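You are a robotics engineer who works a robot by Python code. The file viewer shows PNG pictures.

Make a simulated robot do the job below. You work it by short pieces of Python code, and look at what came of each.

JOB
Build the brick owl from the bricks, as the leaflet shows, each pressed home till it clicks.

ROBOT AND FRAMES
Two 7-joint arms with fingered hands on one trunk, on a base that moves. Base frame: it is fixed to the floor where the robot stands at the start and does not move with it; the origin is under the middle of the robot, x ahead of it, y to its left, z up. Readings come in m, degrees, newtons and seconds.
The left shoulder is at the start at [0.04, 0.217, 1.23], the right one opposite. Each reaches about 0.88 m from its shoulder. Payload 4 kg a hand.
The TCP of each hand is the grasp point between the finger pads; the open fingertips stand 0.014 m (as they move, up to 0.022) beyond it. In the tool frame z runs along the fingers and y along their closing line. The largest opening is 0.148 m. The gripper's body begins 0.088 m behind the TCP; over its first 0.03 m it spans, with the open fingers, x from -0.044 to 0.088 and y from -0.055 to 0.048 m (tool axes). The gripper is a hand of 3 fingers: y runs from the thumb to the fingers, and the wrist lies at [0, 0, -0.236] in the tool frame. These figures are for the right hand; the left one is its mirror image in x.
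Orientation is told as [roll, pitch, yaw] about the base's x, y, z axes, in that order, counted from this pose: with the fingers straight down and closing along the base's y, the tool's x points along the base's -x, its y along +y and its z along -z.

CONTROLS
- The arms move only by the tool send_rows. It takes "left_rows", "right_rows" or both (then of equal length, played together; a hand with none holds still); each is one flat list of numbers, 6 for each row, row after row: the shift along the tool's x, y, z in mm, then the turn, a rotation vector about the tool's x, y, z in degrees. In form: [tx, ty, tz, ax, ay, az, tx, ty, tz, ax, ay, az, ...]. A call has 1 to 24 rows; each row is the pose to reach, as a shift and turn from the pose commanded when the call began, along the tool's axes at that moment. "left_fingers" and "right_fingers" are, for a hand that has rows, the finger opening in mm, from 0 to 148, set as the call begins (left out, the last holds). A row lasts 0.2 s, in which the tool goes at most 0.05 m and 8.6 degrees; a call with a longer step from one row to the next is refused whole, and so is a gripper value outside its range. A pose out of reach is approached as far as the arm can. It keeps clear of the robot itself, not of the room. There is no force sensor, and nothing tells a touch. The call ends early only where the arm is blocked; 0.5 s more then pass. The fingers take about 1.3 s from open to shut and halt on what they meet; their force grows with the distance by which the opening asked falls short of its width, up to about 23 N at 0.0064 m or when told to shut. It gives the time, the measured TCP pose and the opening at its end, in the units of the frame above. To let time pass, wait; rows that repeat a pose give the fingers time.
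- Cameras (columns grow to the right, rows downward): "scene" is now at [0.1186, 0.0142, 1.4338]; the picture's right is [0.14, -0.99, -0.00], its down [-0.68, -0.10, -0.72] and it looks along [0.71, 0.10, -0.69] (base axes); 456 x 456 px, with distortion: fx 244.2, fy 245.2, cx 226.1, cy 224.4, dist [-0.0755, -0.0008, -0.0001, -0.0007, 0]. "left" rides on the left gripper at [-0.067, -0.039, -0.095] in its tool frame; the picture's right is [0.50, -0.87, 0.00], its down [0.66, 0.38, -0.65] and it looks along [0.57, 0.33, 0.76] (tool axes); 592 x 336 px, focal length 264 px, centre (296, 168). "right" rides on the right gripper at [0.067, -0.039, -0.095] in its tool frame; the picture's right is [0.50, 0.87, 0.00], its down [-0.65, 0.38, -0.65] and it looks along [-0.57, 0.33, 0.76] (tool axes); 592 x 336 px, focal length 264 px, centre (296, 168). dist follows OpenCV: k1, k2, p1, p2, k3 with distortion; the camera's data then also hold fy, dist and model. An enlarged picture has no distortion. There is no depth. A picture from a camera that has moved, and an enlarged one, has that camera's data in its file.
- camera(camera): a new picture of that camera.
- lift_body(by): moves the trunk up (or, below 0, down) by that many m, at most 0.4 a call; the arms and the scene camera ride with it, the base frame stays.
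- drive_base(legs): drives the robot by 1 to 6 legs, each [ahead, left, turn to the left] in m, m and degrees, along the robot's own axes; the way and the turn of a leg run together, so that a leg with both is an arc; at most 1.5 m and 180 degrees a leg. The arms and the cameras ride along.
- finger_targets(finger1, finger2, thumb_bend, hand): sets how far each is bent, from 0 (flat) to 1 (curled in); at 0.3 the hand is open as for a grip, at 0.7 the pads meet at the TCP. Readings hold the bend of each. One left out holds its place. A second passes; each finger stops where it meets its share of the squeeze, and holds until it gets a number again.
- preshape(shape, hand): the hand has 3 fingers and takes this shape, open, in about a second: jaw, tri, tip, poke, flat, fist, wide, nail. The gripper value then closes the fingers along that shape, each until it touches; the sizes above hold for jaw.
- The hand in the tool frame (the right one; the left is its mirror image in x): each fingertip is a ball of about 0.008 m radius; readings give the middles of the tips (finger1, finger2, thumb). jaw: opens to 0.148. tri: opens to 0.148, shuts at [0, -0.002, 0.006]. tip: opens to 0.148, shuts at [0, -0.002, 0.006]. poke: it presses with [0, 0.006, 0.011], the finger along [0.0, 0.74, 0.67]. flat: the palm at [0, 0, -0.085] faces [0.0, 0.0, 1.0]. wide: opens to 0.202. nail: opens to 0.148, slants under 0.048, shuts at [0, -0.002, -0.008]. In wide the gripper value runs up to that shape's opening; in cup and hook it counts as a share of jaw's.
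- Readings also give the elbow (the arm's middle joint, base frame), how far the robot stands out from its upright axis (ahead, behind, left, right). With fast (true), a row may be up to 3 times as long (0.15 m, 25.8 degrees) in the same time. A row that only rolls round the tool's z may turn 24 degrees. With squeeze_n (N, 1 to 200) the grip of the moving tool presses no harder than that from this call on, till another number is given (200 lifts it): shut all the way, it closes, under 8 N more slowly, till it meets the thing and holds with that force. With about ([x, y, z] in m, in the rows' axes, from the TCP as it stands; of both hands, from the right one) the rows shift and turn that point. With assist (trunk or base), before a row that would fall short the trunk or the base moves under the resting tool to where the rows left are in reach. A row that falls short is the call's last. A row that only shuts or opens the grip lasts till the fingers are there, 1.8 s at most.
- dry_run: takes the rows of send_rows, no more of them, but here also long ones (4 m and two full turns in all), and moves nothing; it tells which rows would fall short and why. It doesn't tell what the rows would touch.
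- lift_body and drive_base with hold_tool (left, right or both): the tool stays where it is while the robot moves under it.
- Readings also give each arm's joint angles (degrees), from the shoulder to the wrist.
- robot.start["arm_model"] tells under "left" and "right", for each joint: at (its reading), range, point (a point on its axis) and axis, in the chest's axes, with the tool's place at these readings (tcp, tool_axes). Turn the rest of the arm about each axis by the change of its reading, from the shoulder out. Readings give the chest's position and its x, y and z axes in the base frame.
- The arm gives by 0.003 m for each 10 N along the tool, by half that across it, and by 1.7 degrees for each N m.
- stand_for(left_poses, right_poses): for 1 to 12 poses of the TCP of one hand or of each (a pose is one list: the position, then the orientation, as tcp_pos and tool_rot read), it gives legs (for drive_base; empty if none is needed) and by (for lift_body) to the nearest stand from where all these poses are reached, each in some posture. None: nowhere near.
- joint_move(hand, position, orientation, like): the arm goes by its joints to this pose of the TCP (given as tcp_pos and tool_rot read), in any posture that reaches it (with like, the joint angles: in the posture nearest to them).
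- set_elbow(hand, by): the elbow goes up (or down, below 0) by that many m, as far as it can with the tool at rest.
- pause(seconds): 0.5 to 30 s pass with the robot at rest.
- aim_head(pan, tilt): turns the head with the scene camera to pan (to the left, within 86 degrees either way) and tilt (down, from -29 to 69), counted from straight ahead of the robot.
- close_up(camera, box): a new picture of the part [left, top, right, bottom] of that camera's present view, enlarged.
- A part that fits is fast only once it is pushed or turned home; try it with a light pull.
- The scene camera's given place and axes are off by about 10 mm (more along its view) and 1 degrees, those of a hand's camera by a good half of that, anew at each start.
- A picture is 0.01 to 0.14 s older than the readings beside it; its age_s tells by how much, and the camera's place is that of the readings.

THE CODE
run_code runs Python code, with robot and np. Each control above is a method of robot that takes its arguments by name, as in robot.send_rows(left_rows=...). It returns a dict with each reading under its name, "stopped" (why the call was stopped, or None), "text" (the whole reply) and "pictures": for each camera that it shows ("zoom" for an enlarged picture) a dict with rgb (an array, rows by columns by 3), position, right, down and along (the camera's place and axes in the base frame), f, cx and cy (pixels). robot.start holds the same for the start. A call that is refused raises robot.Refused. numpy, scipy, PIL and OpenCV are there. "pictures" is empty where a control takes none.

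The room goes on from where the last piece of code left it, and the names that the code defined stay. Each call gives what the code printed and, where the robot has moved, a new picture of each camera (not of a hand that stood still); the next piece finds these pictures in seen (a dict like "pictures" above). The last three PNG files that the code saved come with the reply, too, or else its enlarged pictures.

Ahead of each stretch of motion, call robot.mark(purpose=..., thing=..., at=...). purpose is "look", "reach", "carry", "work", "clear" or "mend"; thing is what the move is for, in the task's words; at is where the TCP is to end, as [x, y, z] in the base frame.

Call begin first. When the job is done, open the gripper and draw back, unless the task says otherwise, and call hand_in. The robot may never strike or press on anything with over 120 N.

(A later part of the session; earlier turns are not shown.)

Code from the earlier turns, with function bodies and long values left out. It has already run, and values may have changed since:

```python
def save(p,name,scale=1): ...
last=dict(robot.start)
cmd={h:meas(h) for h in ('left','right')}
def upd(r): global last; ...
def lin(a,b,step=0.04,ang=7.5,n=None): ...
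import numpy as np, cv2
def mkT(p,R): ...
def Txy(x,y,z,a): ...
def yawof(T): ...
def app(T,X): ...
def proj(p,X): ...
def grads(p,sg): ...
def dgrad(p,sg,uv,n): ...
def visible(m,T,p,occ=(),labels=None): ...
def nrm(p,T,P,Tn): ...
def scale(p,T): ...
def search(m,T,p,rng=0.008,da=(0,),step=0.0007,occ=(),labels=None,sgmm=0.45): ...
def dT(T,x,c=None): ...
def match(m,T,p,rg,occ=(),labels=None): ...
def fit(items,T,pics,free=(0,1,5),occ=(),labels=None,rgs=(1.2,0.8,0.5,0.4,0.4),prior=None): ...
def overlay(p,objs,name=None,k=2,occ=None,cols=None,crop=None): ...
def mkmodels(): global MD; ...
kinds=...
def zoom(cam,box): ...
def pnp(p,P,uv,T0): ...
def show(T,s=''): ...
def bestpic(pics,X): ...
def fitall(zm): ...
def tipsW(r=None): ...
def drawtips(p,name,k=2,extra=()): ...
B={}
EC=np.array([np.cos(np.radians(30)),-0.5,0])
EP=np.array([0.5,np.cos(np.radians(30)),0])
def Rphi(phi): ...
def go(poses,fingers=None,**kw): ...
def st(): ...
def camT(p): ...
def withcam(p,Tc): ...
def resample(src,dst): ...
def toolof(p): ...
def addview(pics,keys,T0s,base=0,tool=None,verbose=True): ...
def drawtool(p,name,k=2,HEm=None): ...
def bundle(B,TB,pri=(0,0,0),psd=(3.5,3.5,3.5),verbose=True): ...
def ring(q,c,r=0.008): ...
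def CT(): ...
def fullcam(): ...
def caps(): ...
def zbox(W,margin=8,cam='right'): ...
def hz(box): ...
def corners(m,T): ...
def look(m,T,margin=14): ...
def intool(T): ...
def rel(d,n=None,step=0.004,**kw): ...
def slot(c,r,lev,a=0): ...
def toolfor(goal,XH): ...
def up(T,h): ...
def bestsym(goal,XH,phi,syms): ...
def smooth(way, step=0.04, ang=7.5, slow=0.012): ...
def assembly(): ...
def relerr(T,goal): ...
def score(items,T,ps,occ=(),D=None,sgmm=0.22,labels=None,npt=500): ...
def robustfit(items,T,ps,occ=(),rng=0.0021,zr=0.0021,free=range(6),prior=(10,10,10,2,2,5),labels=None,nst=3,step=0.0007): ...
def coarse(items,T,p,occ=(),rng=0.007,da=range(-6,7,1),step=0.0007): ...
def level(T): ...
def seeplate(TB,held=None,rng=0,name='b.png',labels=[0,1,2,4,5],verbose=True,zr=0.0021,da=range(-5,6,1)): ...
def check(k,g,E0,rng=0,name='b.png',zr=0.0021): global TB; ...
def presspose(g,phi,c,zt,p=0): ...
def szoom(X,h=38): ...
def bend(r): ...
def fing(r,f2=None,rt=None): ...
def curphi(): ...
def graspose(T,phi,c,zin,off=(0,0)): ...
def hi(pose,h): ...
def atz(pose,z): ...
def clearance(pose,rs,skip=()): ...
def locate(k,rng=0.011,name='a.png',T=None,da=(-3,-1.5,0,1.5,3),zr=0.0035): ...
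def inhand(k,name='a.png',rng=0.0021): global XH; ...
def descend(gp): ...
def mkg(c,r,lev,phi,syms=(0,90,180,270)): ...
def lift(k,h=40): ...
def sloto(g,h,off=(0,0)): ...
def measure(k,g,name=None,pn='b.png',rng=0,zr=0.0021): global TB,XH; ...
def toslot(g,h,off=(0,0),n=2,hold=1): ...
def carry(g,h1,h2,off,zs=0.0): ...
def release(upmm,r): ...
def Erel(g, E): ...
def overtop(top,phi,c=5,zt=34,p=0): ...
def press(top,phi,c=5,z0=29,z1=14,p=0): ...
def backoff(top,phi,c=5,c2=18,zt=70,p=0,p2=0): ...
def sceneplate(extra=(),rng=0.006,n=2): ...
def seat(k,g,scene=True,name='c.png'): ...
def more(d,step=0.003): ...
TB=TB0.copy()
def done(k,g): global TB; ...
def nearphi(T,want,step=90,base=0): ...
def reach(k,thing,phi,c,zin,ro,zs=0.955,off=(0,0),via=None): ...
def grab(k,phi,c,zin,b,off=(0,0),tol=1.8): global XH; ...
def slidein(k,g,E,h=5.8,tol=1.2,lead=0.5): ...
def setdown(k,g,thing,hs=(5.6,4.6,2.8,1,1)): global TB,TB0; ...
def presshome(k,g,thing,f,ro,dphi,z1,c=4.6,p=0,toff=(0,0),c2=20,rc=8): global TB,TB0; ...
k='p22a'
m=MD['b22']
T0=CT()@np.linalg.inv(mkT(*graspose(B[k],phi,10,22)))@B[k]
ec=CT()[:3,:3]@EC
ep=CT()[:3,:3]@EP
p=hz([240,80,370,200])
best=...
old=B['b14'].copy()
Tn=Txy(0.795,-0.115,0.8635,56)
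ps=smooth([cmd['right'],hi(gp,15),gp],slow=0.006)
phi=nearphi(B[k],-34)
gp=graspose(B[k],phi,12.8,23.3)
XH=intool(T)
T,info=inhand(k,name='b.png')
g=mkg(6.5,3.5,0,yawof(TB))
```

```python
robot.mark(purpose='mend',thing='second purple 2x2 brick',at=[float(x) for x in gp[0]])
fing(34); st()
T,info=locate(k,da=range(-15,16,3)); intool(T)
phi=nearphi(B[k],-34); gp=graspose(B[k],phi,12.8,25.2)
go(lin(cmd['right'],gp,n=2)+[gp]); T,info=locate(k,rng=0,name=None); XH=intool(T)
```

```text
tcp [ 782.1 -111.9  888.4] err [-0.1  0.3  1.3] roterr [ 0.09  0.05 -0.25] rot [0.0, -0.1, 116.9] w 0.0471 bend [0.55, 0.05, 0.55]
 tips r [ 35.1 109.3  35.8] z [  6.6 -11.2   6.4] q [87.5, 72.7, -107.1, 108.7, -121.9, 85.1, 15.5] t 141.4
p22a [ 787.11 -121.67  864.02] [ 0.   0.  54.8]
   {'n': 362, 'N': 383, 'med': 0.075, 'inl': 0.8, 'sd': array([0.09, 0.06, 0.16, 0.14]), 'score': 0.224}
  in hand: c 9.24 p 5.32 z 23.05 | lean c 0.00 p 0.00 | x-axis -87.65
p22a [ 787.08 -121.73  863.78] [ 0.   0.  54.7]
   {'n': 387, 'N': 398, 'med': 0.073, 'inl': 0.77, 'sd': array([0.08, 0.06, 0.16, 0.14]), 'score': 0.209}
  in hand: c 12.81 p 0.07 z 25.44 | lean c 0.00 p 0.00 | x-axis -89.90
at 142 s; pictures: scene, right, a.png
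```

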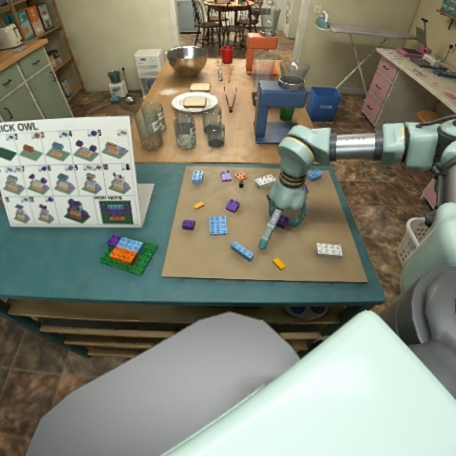

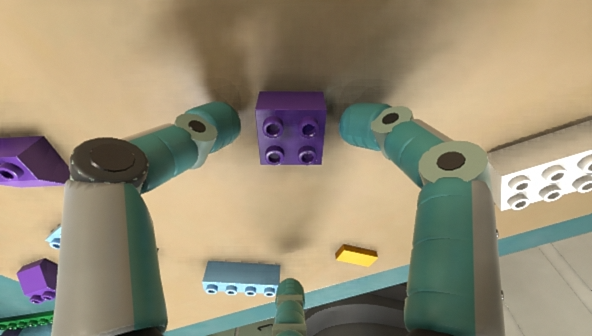

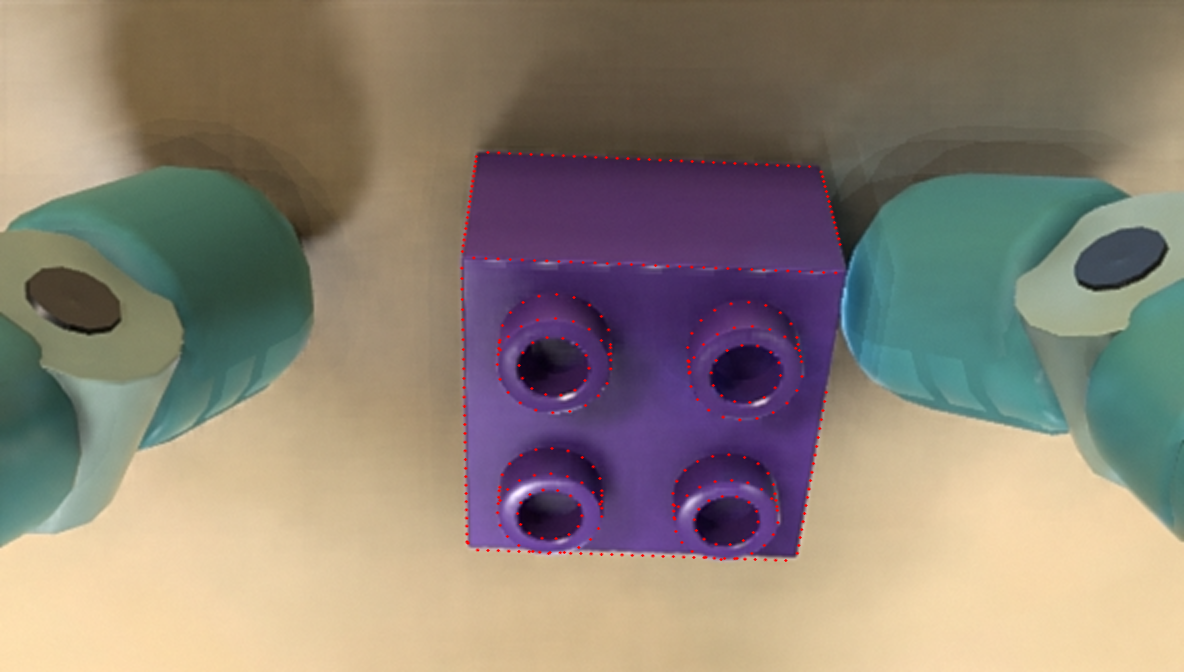

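```python
upd(robot.finger_targets(finger1=0.64,thumb_bend=0.64,hand='right')); st(); T,info=inhand(k,name='b.png')
g=mkg(6.5,3.5,0,yawof(TB)); print(g)
robot.mark(purpose='carry',thing='second purple 2x2 brick',at=[float(x) for x in toolfor(slot(*g),XH)[0]])
t=np.array(last['right_fingertips']); r_=np.hypot(t[:,0],t[:,1])
assert info['inl']>0.5 and abs(r_[0]-r_[2])<0.0055
T,info=lift(k)
```

```text
tcp [ 777.  -115.9  891.6] err [ 0.3 -1.6  2.4] roterr [-0.08  0.18  0.  ] rot [0.2, 0.0, 114.8] w 0.0272 bend [0.58, 0.05, 0.65]
 tips r [ 29.6 109.3  16.7] z [  9.1 -11.2   6.8] q [87.7, 73.5, -106.8, 110.2, -122.4, 85.9, 18.1] t 143.5
p22a {'n': 283, 'N': 359, 'med': 0.11, 'inl': 0.52, 'sd': array([0.15, 0.1 , 0.21, 0.25, 0.26, 0.23])}
  in hand: c 12.81 p 3.76 z 21.53 | lean c -2.41 p 3.34 | x-axis -84.55
(6.5, 3.5, 0, 90)
Traceback (most recent call last):
  File "code72", line 6, in <module>
    assert info['inl']>0.5 and abs(r_[0]-r_[2])<0.0055
           ^^^^^^^^^^^^^^^^^^^^^^^^^^^^^^^^^^^^^^^^^^^
AssertionError
at 144 s; pictures: scene, right, b.png
```

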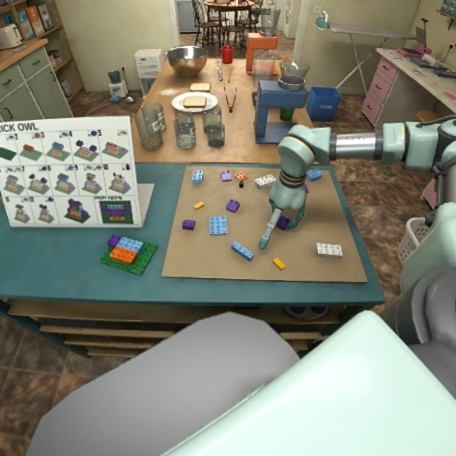

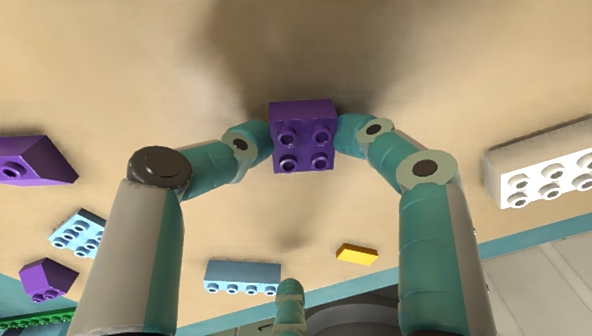

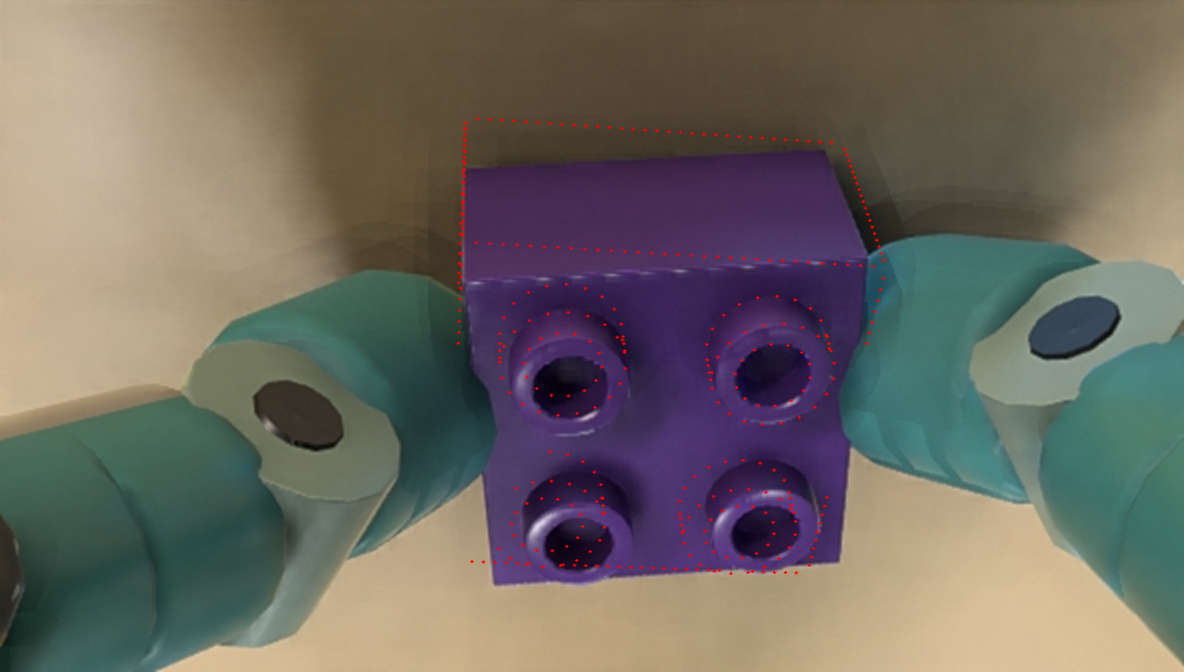

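```python
src15=r'''
def refind(k,T0,name='a.png',leans=(-8,0,8,16),box=None,da=range(-12,13,4),rng=0.007):
    global XH
    m=MD[kinds[k]]; ec=CT()[:3,:3]@EC; ep=CT()[:3,:3]@EP; p=look(m,T0,24) if box is None else hz(box); best=None; rnd=kinds[k]=='round'
    for a in leans:
        for b in (-8,0,8):
            T1=dT(T0,np.r_[0,0,0,-ec*a+ep*b],c=app(T0,[0,0,m.h*0.6]))
            T1=coarse([(m,np.eye(4))],T1,p,rng=rng,step=0.001,da=(0,) if rnd else da)
            T1,info=fit(m,T1,[p],free=range(5) if rnd else range(6),rgs=(2,2,1.5,1.2,1,.8,.5)); s=score([(m,np.eye(4))],T1,[p])[0]
            if best is None or s>best[0]: best=(s,T1,info)
    print(round(best[0],3),best[2]); XH=intool(best[1])
    if name: overlay(p,[(m,best[1])],name,k=2)
    return best[1],best[2]
def lowest():
    """height (mm) of the two pinching tips' lowest points over the held brick's bottom plane"""
    o=[]
    for t in np.array(last['right_fingertips'])[[0,2]]:
        r=np.hypot(*t[:2]); u=np.r_[t[:2]/r,0]; c=t+u*0.005+[0,0,np.interp(r,[0.008,0.02,0.039,0.082],[0.008,0.007,0.0053,0])]
        o.append(round((app(np.linalg.inv(XH),c)[2]-0.008)*1000,1))
    return o
'''
exec(src15)
T,info=refind(k,B[k]); print(lowest())
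```

```text
0.225 {'n': 341, 'N': 345, 'med': 0.104, 'inl': 0.68, 'sd': array([0.13, 0.1 , 0.17, 0.27, 0.23, 0.17])}
  in hand: c 8.25 p 4.91 z 25.44 | lean c -0.82 p 4.25 | x-axis -91.75
[np.float64(4.2), np.float64(1.5)]
at 144 s; pictures: a.png
```

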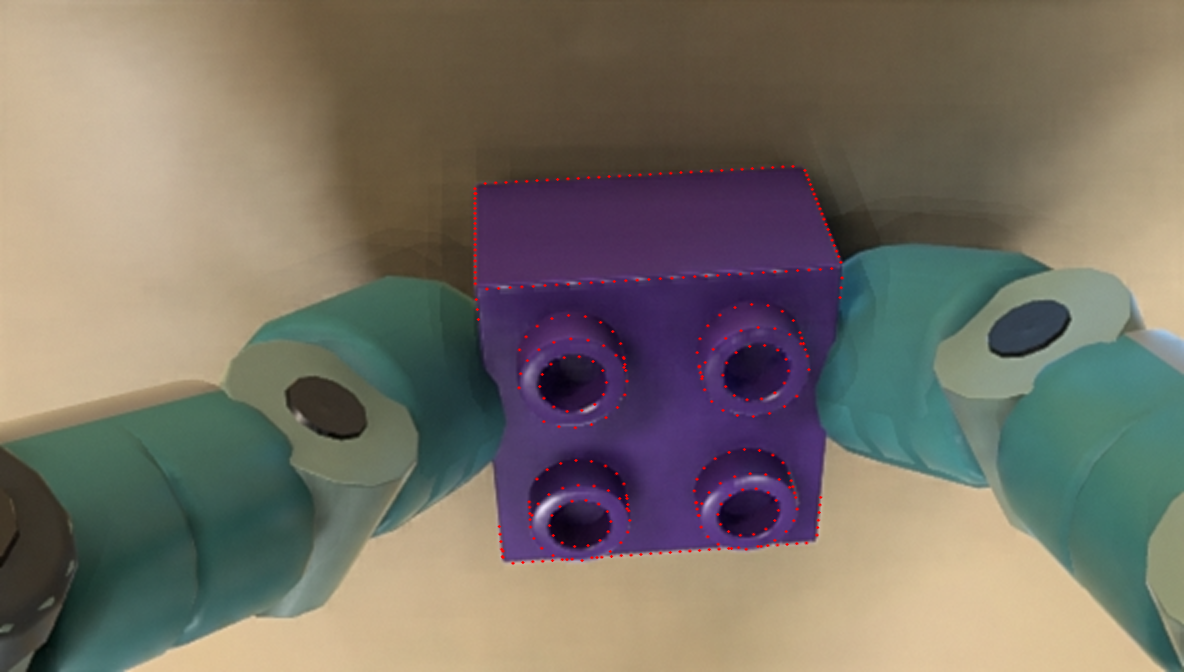

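```python
T,info=lift(k)
if info['inl']<0.55: T,info=refind(k,CT()@XH)
print(lowest()); g=mkg(6.5,3.5,0,yawof(TB))
assert info['inl']>0.55 and min(lowest())>-0.5
carry(g,45,14,(5,0)); st()
T,E=measure(k,g,rng=0.008); print(lowest())
```

```text
tcp [ 776.5 -115.8  931.3] err [-0.2 -1.5  2.1] roterr [ 0.01  0.22 -0.1 ] rot [0.2, -0.1, 114.7] w 0.0275 bend [0.57, 0.05, 0.65]
 tips r [ 30.  109.3  15. ] z [  8.7 -11.2   4.6] q [92.5, 74.9, -105.0, 112.1, -122.0, 93.1, 14.9] t 144.9
p22a {'n': 336, 'N': 344, 'med': 0.077, 'inl': 0.75, 'sd': array([0.1 , 0.09, 0.17, 0.22, 0.21, 0.16])}
  in hand: c 7.71 p 5.37 z 25.58 | lean c 0.02 p 7.85 | x-axis -94.19
[np.float64(6.4), np.float64(2.3)]
tcp [703.4 250.5 901.4] err [-1.3 -1.8  1.6] roterr [-0.14 -0.17  0.08] rot [6.6, 3.9, 37.2] w 0.0274 bend [0.57, 0.05, 0.65]
 tips r [ 30.  109.3  15. ] z [  8.7 -11.2   4.6] q [78.8, 22.1, -89.2, 85.0, -123.6, 98.8, 115.0] t 149.1
p22a {'n': 351, 'N': 357, 'med': 0.067, 'inl': 0.81, 'sd': array([0.07, 0.12, 0.16, 0.19, 0.22, 0.17])}
  in hand: c 8.38 p 5.24 z 24.52 | lean c 0.47 p 8.02 | x-axis -94.44
plate [696.48 303.07 856.03] [  -0.02   -0.07 -109.01]
   {'n': 3220, 'N': 3298, 'med': 0.081, 'inl': 0.77, 'sd': array([0.01, 0.04, 0.03, 0.03, 0.03, 0.02]), 'score': 0.306}
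  brick vs slot (plate axes): mm [ 5.09 -0.79 14.31] deg [0.23 0.5  0.31]
[np.float64(5.5), np.float64(1.2)]
at 149 s; pictures: scene, right, a.png, b.png
```

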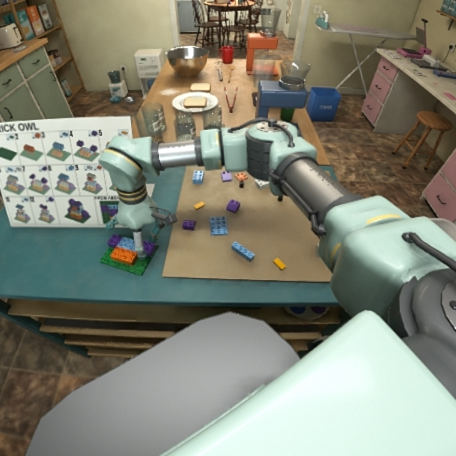

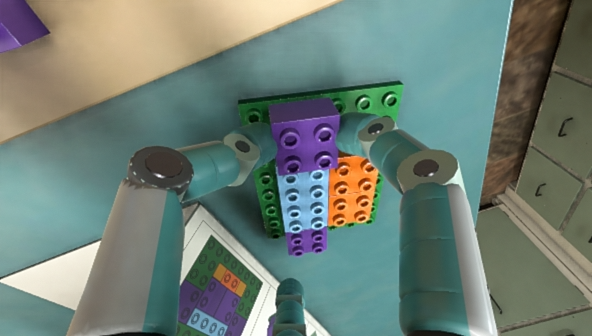

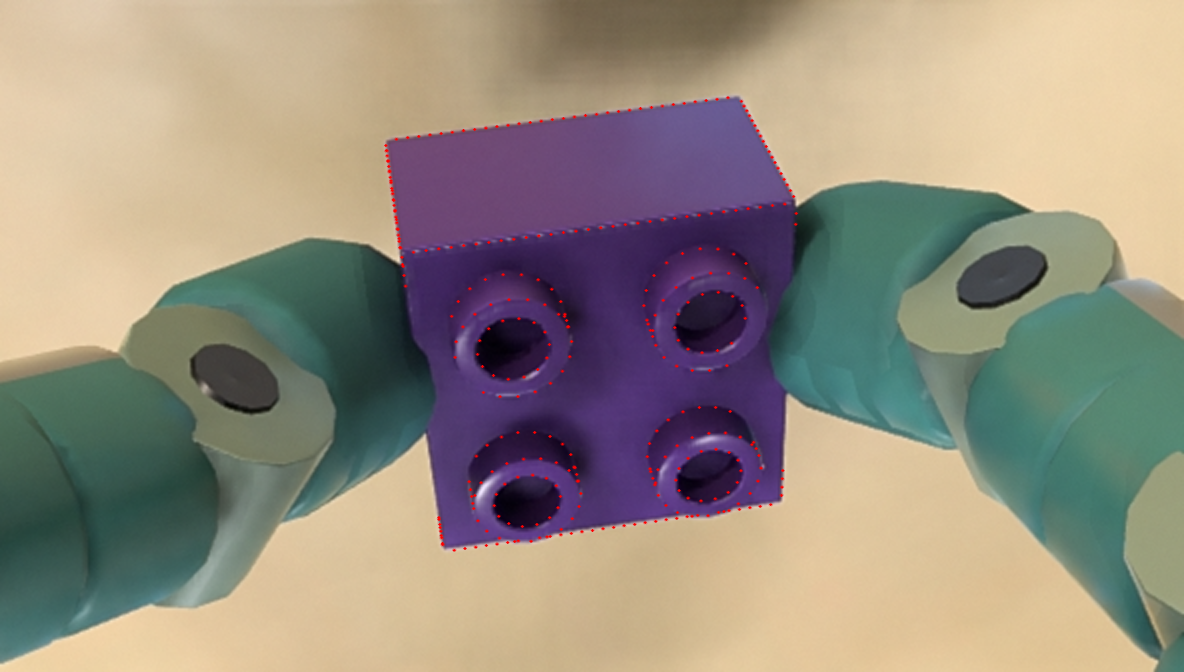

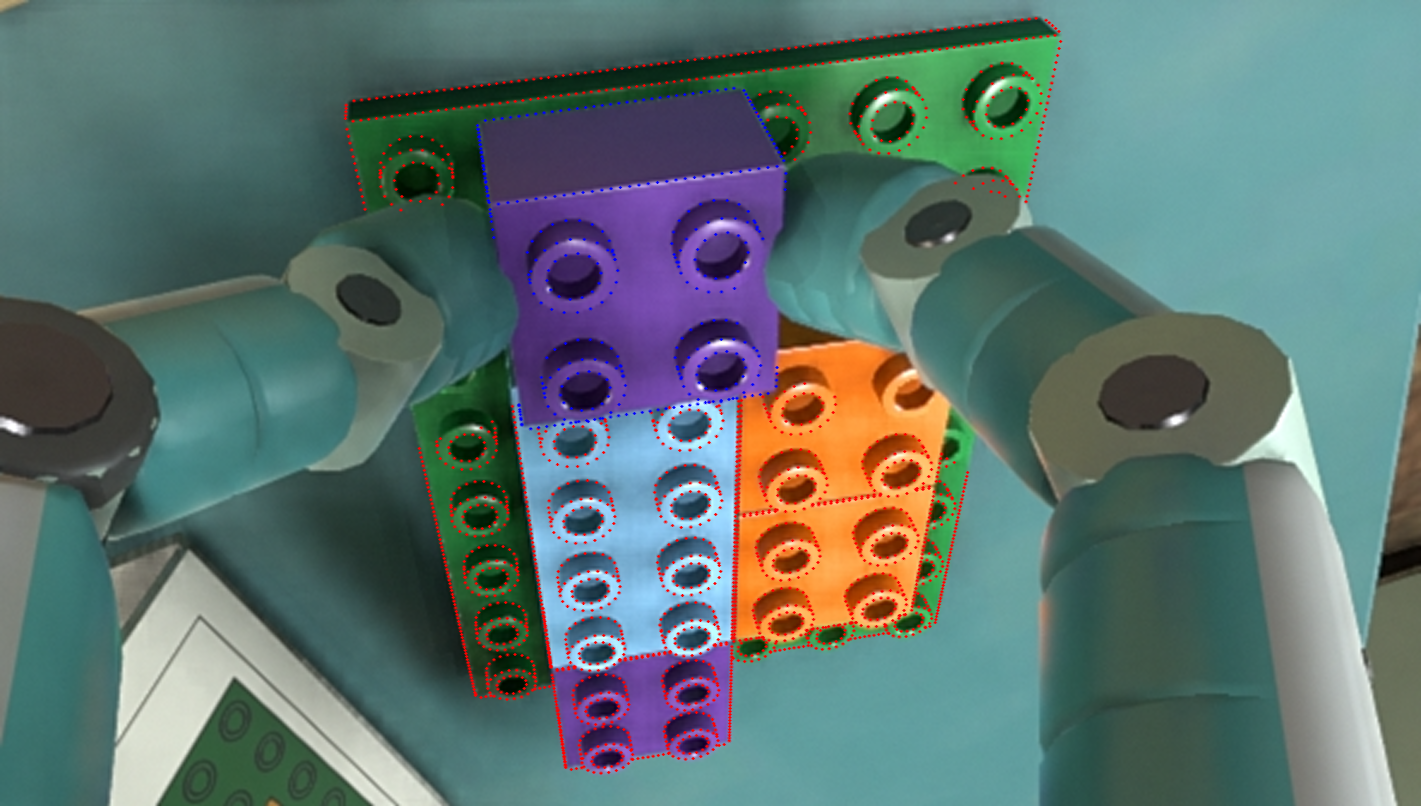

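```python
E=slidein(k,g,E)
E,f=setdown(k,g,'second purple 2x2 brick',hs=(5.6,4.6,2.8,1.5,1.5))
```

```text
p22a {'n': 350, 'N': 357, 'med': 0.063, 'inl': 0.84, 'sd': array([0.07, 0.12, 0.16, 0.19, 0.21, 0.16])}
  in hand: c 8.50 p 5.21 z 24.35 | lean c 0.45 p 8.04 | x-axis -94.40
plate [696.58 302.97 855.73] [   0.22   -0.31 -108.81]
   {'n': 3462, 'N': 3544, 'med': 0.082, 'inl': 0.77, 'sd': array([0.01, 0.04, 0.03, 0.03, 0.03, 0.02]), 'score': 0.317}
  brick vs slot (plate axes): mm [-0.33  0.06  5.99] deg [-0.22  0.22 -0.25]
tcp [706.1 255.7 890.1] err [-1.4 -1.5  3.4] roterr [ 0.03  0.09 -0.34] rot [6.5, 4.6, 36.7] w 0.0274 bend [0.57, 0.05, 0.65]
 tips r [ 30.  109.3  15. ] z [  8.7 -11.2   4.6] q [77.9, 20.6, -89.5, 81.7, -123.3, 98.4, 113.9] t 151.2
p22a {'n': 356, 'N': 362, 'med': 0.062, 'inl': 0.82, 'sd': array([0.07, 0.12, 0.16, 0.19, 0.21, 0.15])}
  in hand: c 8.41 p 5.26 z 23.86 | lean c 0.83 p 8.38 | x-axis -94.44
plate [696.44 303.17 854.29] [   0.3     0.01 -108.64]
   {'n': 3499, 'N': 3579, 'med': 0.081, 'inl': 0.78, 'sd': array([0.01, 0.04, 0.03, 0.03, 0.03, 0.02]), 'score': 0.316}
  brick vs slot (plate axes): mm [0.07 0.1  3.68] deg [ 0.29  0.03 -0.14]
force ~ 4.8
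at 151 s; pictures: scene, right, b.png
```

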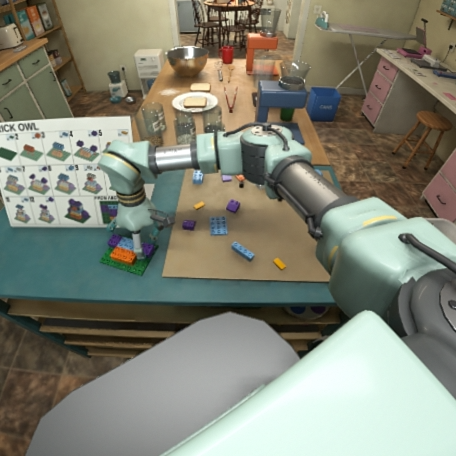

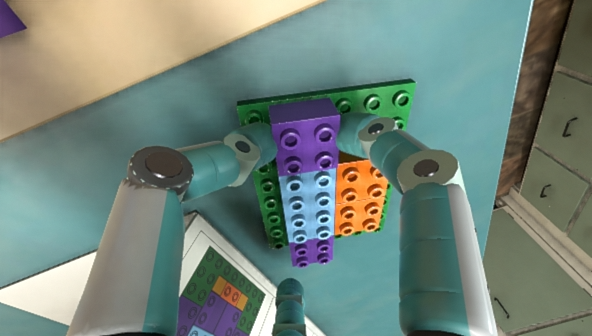

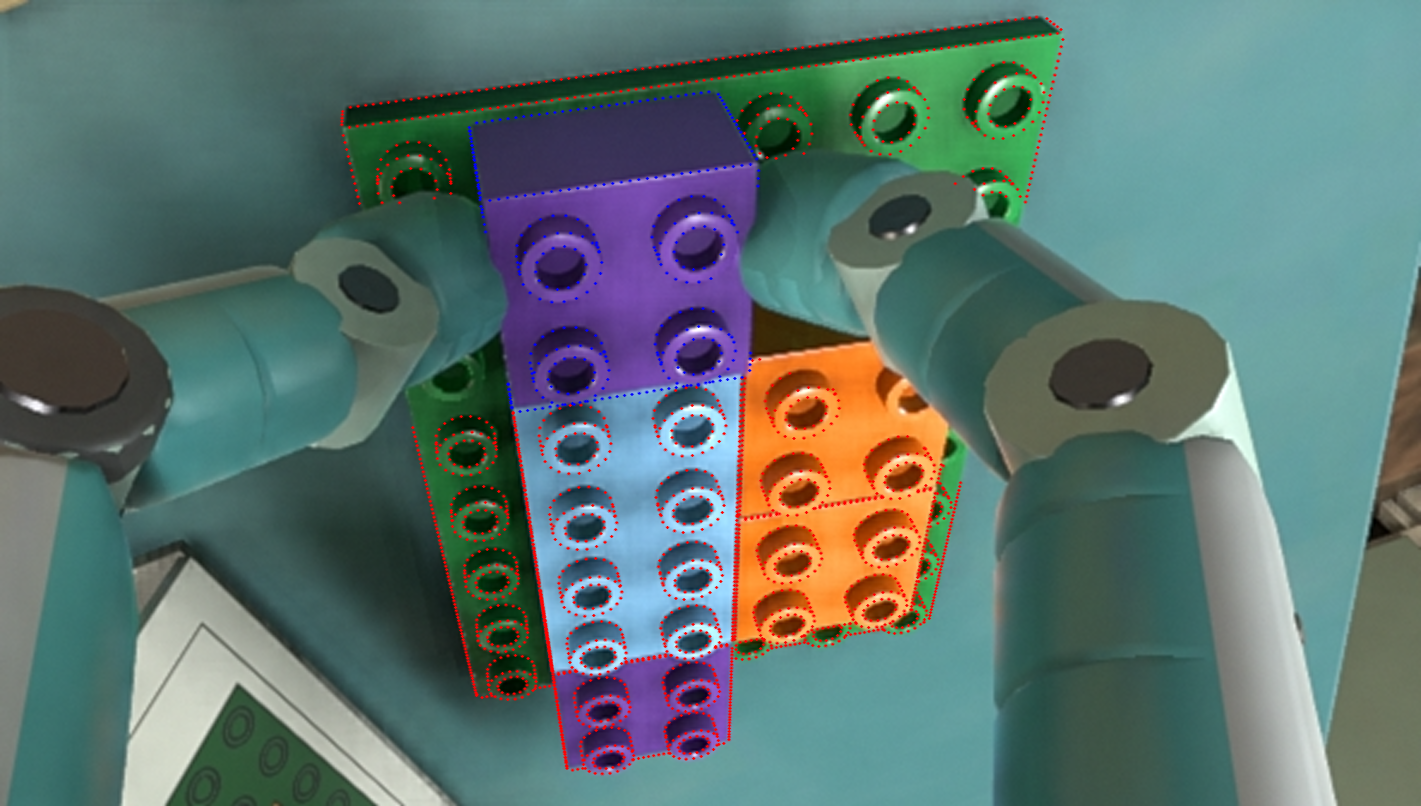

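```python
z,cz=presshome(k,g,'second purple 2x2 brick',f,37,0,10)
```

```text
plate [697.37 302.22 855.67] [   0.06    0.06 -109.03]
   {'n': 3321, 'N': 3401, 'med': 0.079, 'inl': 0.77, 'sd': array([0.02, 0.04, 0.04, 0.03, 0.04, 0.02]), 'score': 0.283}
p22a {'n': 391, 'N': 399, 'med': 0.065, 'inl': 0.8, 'sd': array([0.1 , 0.11, 0.2 , 0.21, 0.28, 0.16]), 'score': 0.252}
  brick vs slot: mm [0.09 0.05 3.27] deg [-0.43 -0.36  0.06]
tcp [697.8 255.1 904.8] err [-0.5 -0.9 14.1] roterr [ 0.12 -0.29  0.03] rot [-0.1, -0.3, 41.0] w 0.0 bend [0.7, 0.05, 0.72]
 tips r [  7.  109.3   8.2] z [  6.1 -11.2   5.7] q [81.4, 19.2, -93.5, 88.2, -129.2, 100.3, 117.8] t 157.8
plate [696.85 302.59 855.92] [  -0.03    0.   -109.19]
   {'n': 2145, 'N': 2301, 'med': 0.069, 'inl': 0.76, 'sd': array([0.02, 0.03, 0.05, 0.05, 0.05, 0.02]), 'score': 0.278}
p22a {'n': 394, 'N': 399, 'med': 0.061, 'inl': 0.89, 'sd': array([0.1 , 0.12, 0.23, 0.25, 0.3 , 0.15]), 'score': 0.269}
  brick vs slot: mm [0.13 0.16 0.29] deg [ 0.07 -0.19  0.07]
scene plate 0.14 0.52 [-0.0042  0.0024  0.0174]
  seat hand z 0.45 corners [0.54 0.45 0.46 0.36] n 397 med 0.07
  seat scene z 0.41 corners [0.21 0.32 0.5  0.61] n 871 med 0.14
  seat both z 0.33 corners [0.4  0.3  0.36 0.26] n 1146 med 0.106
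at 159 s; pictures: scene, right, a.png, b.png, c.png
```

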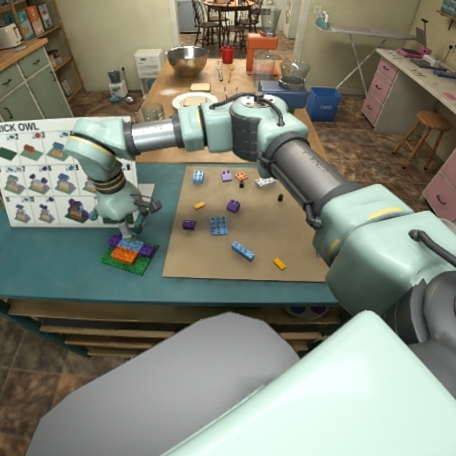

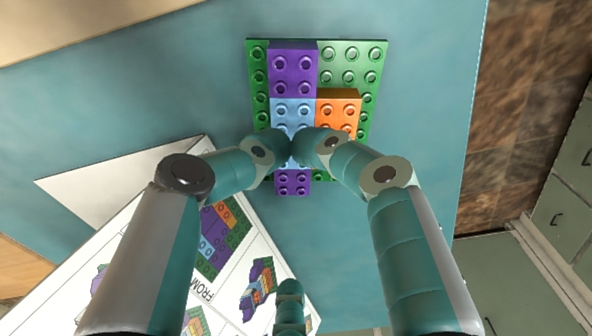

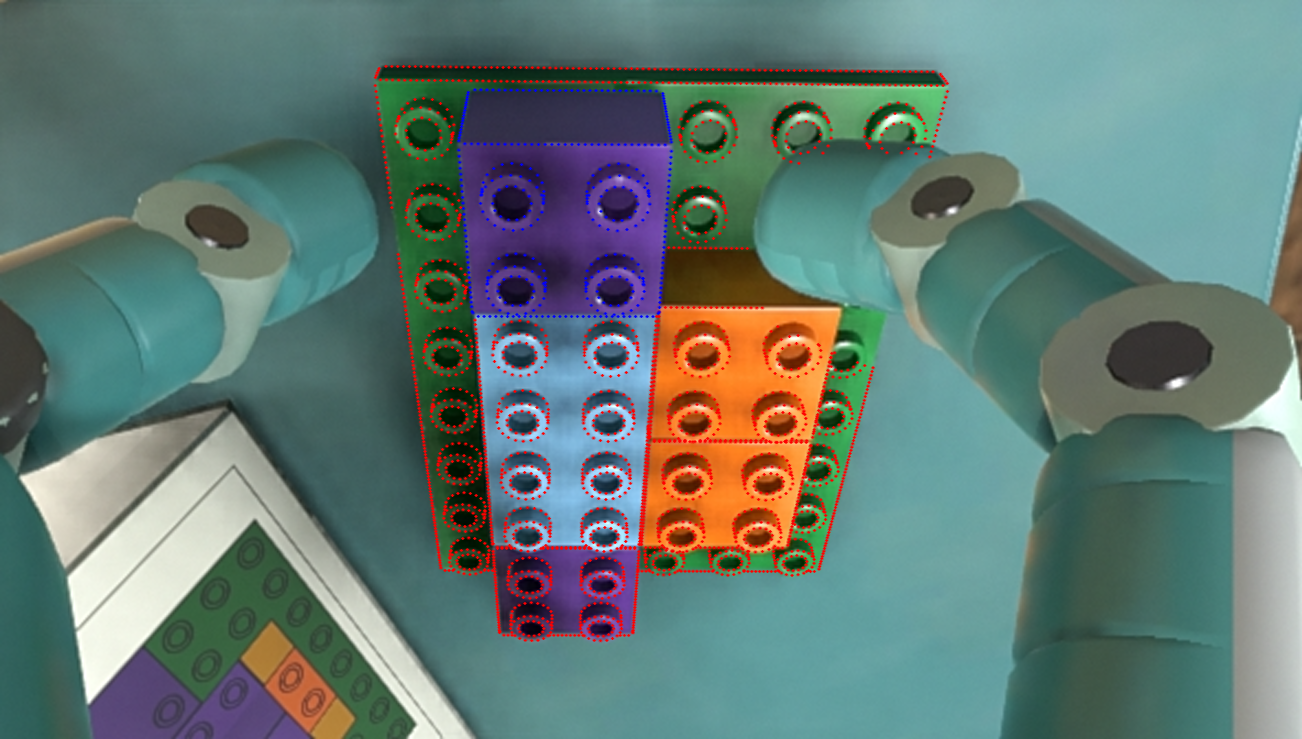

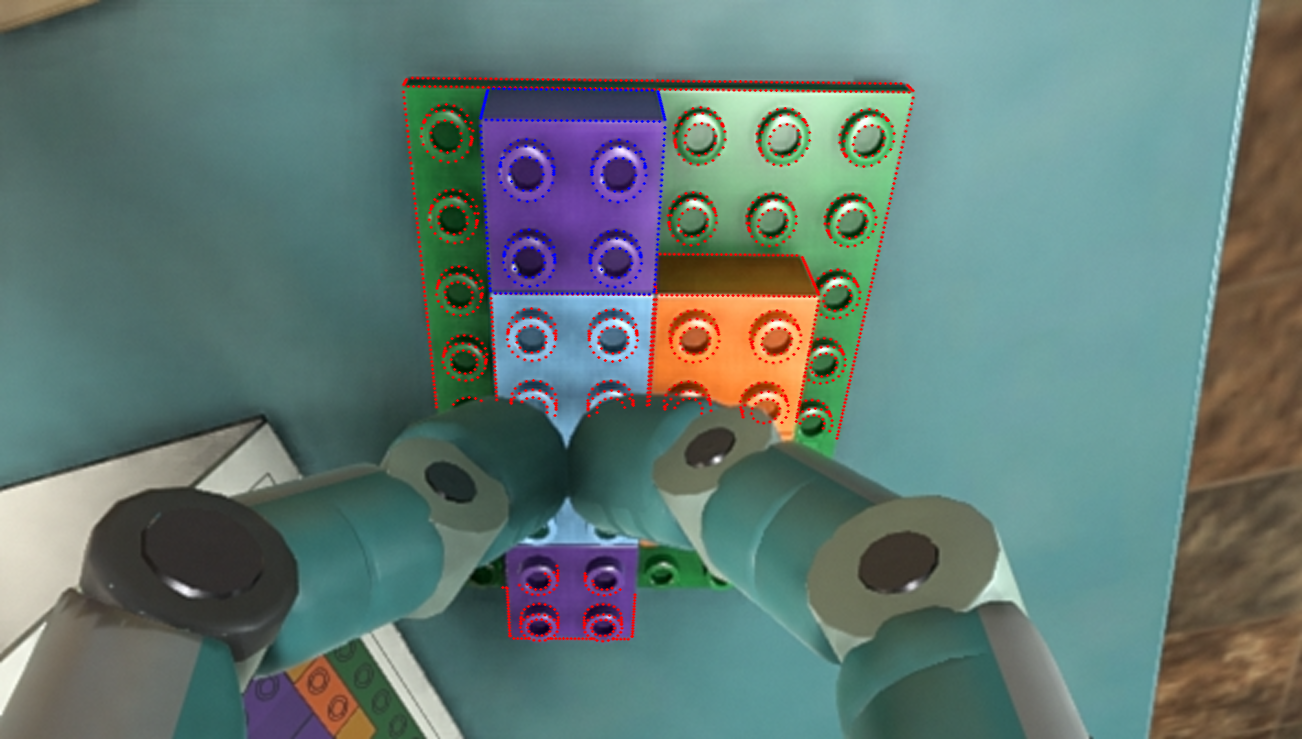

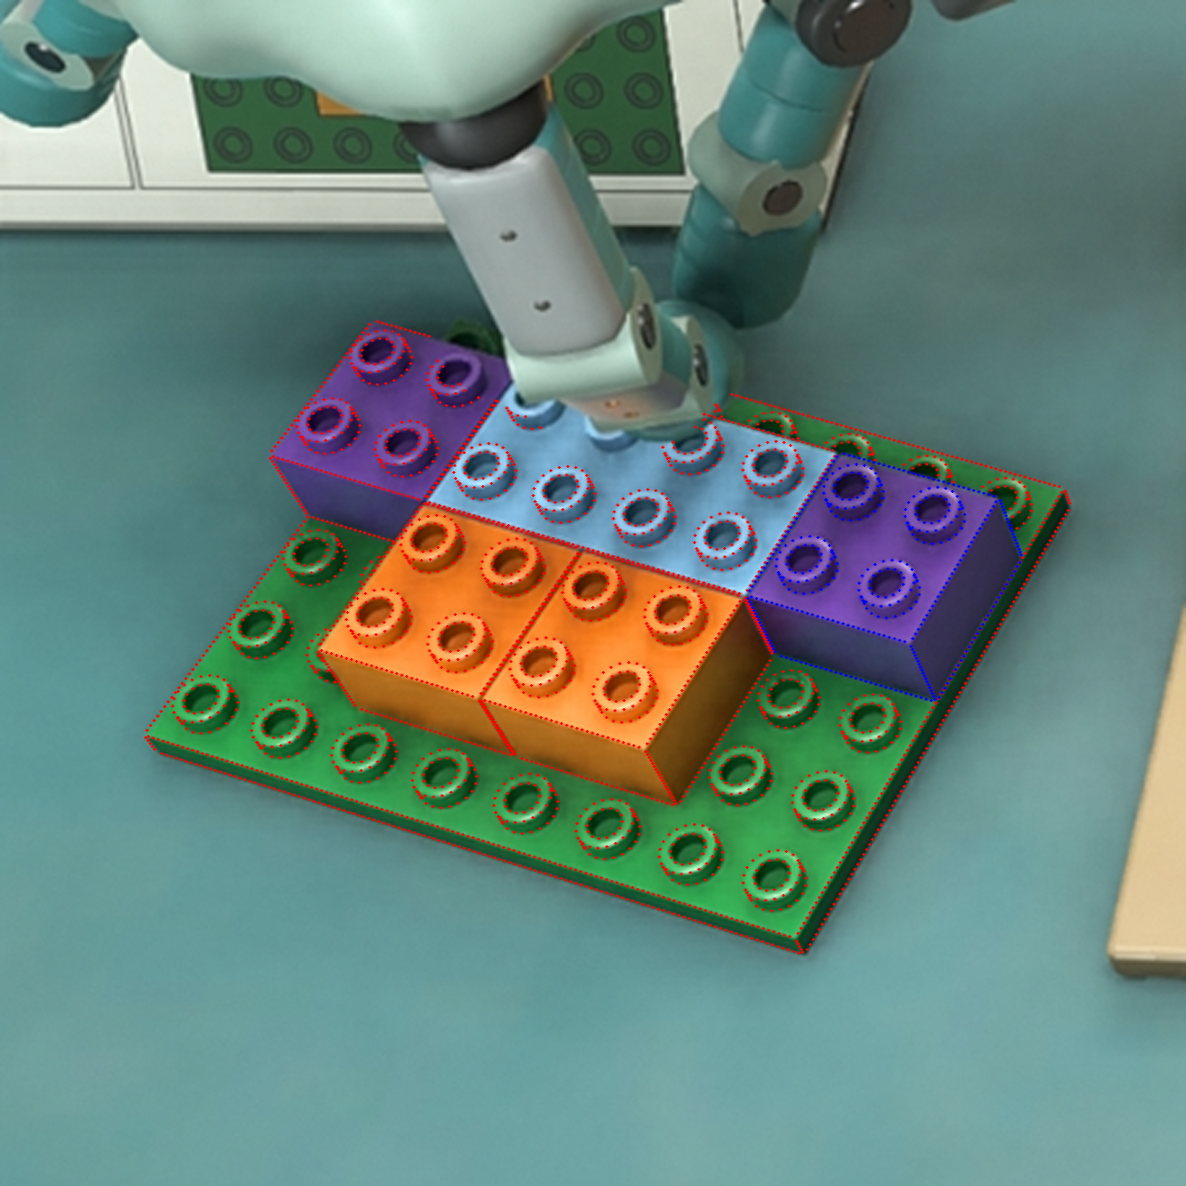

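```python
done(k,g)
k='tile1'; phi=yawof(B[k])-150; print(phi)
gp=graspose(B[k],phi,4,18)
robot.mark(purpose='reach',thing='yellow tile',at=[float(x) for x in gp[0]])
r=upd(robot.preshape(shape='nail',hand='right')); st()
ps=smooth([cmd['right'],atz(gp,0.95),hi(gp,40)]); go(ps+[ps[-1]],fingers=30); st(); print(last['right_fingertips'])
T,info=locate(k); intool(T)
save(hz([180,70,420,250]),'b.png',2)
save(szoom(cmd['right'][0]),'c.png',2.4)
```

```text
-22.48966327210799
tcp [703.2 267.6 951.9] err [-0.2 -2.9  1.2] roterr [0.   0.   0.13] rot [0.0, 0.0, 41.1] w 0.1402 bend [0.31, 0.29, 0.32]
 tips r [80.  83.6 81.8] z [6.8 5.  6.5] q [86.7, 17.8, -92.4, 86.8, -126.0, 104.3, 115.2] t 160.4
tcp [859.9 121.6 924.7] err [ 1.2 -0.9  1.8] roterr [-0.06  0.08 -0.11] rot [0.1, 0.0, 127.4] w 0.0307 bend [0.67, 0.67, 0.55]
 tips r [23.2 23.1 22.9] z [-8.3 -7.9 -7.7] q [91.0, 35.0, -105.5, 74.4, -111.8, 90.2, 4.6] t 163.8
[[0.0202, 0.0114, -0.0083], [-0.0203, 0.011, -0.0079], [0.0003, -0.0229, -0.0077]]
tile1 [860.21 121.89 862.58] [  0.     0.   127.47]
   {'n': 156, 'N': 156, 'med': 0.039, 'inl': 0.92, 'sd': array([0.19, 0.09, 0.41, 0.2 ]), 'score': 0.281}
  in hand: c 1.62 p 0.04 z 60.34 | lean c 0.00 p 0.00 | x-axis -149.96
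at 164 s; pictures: scene, right, a.png, b.png, c.png
```

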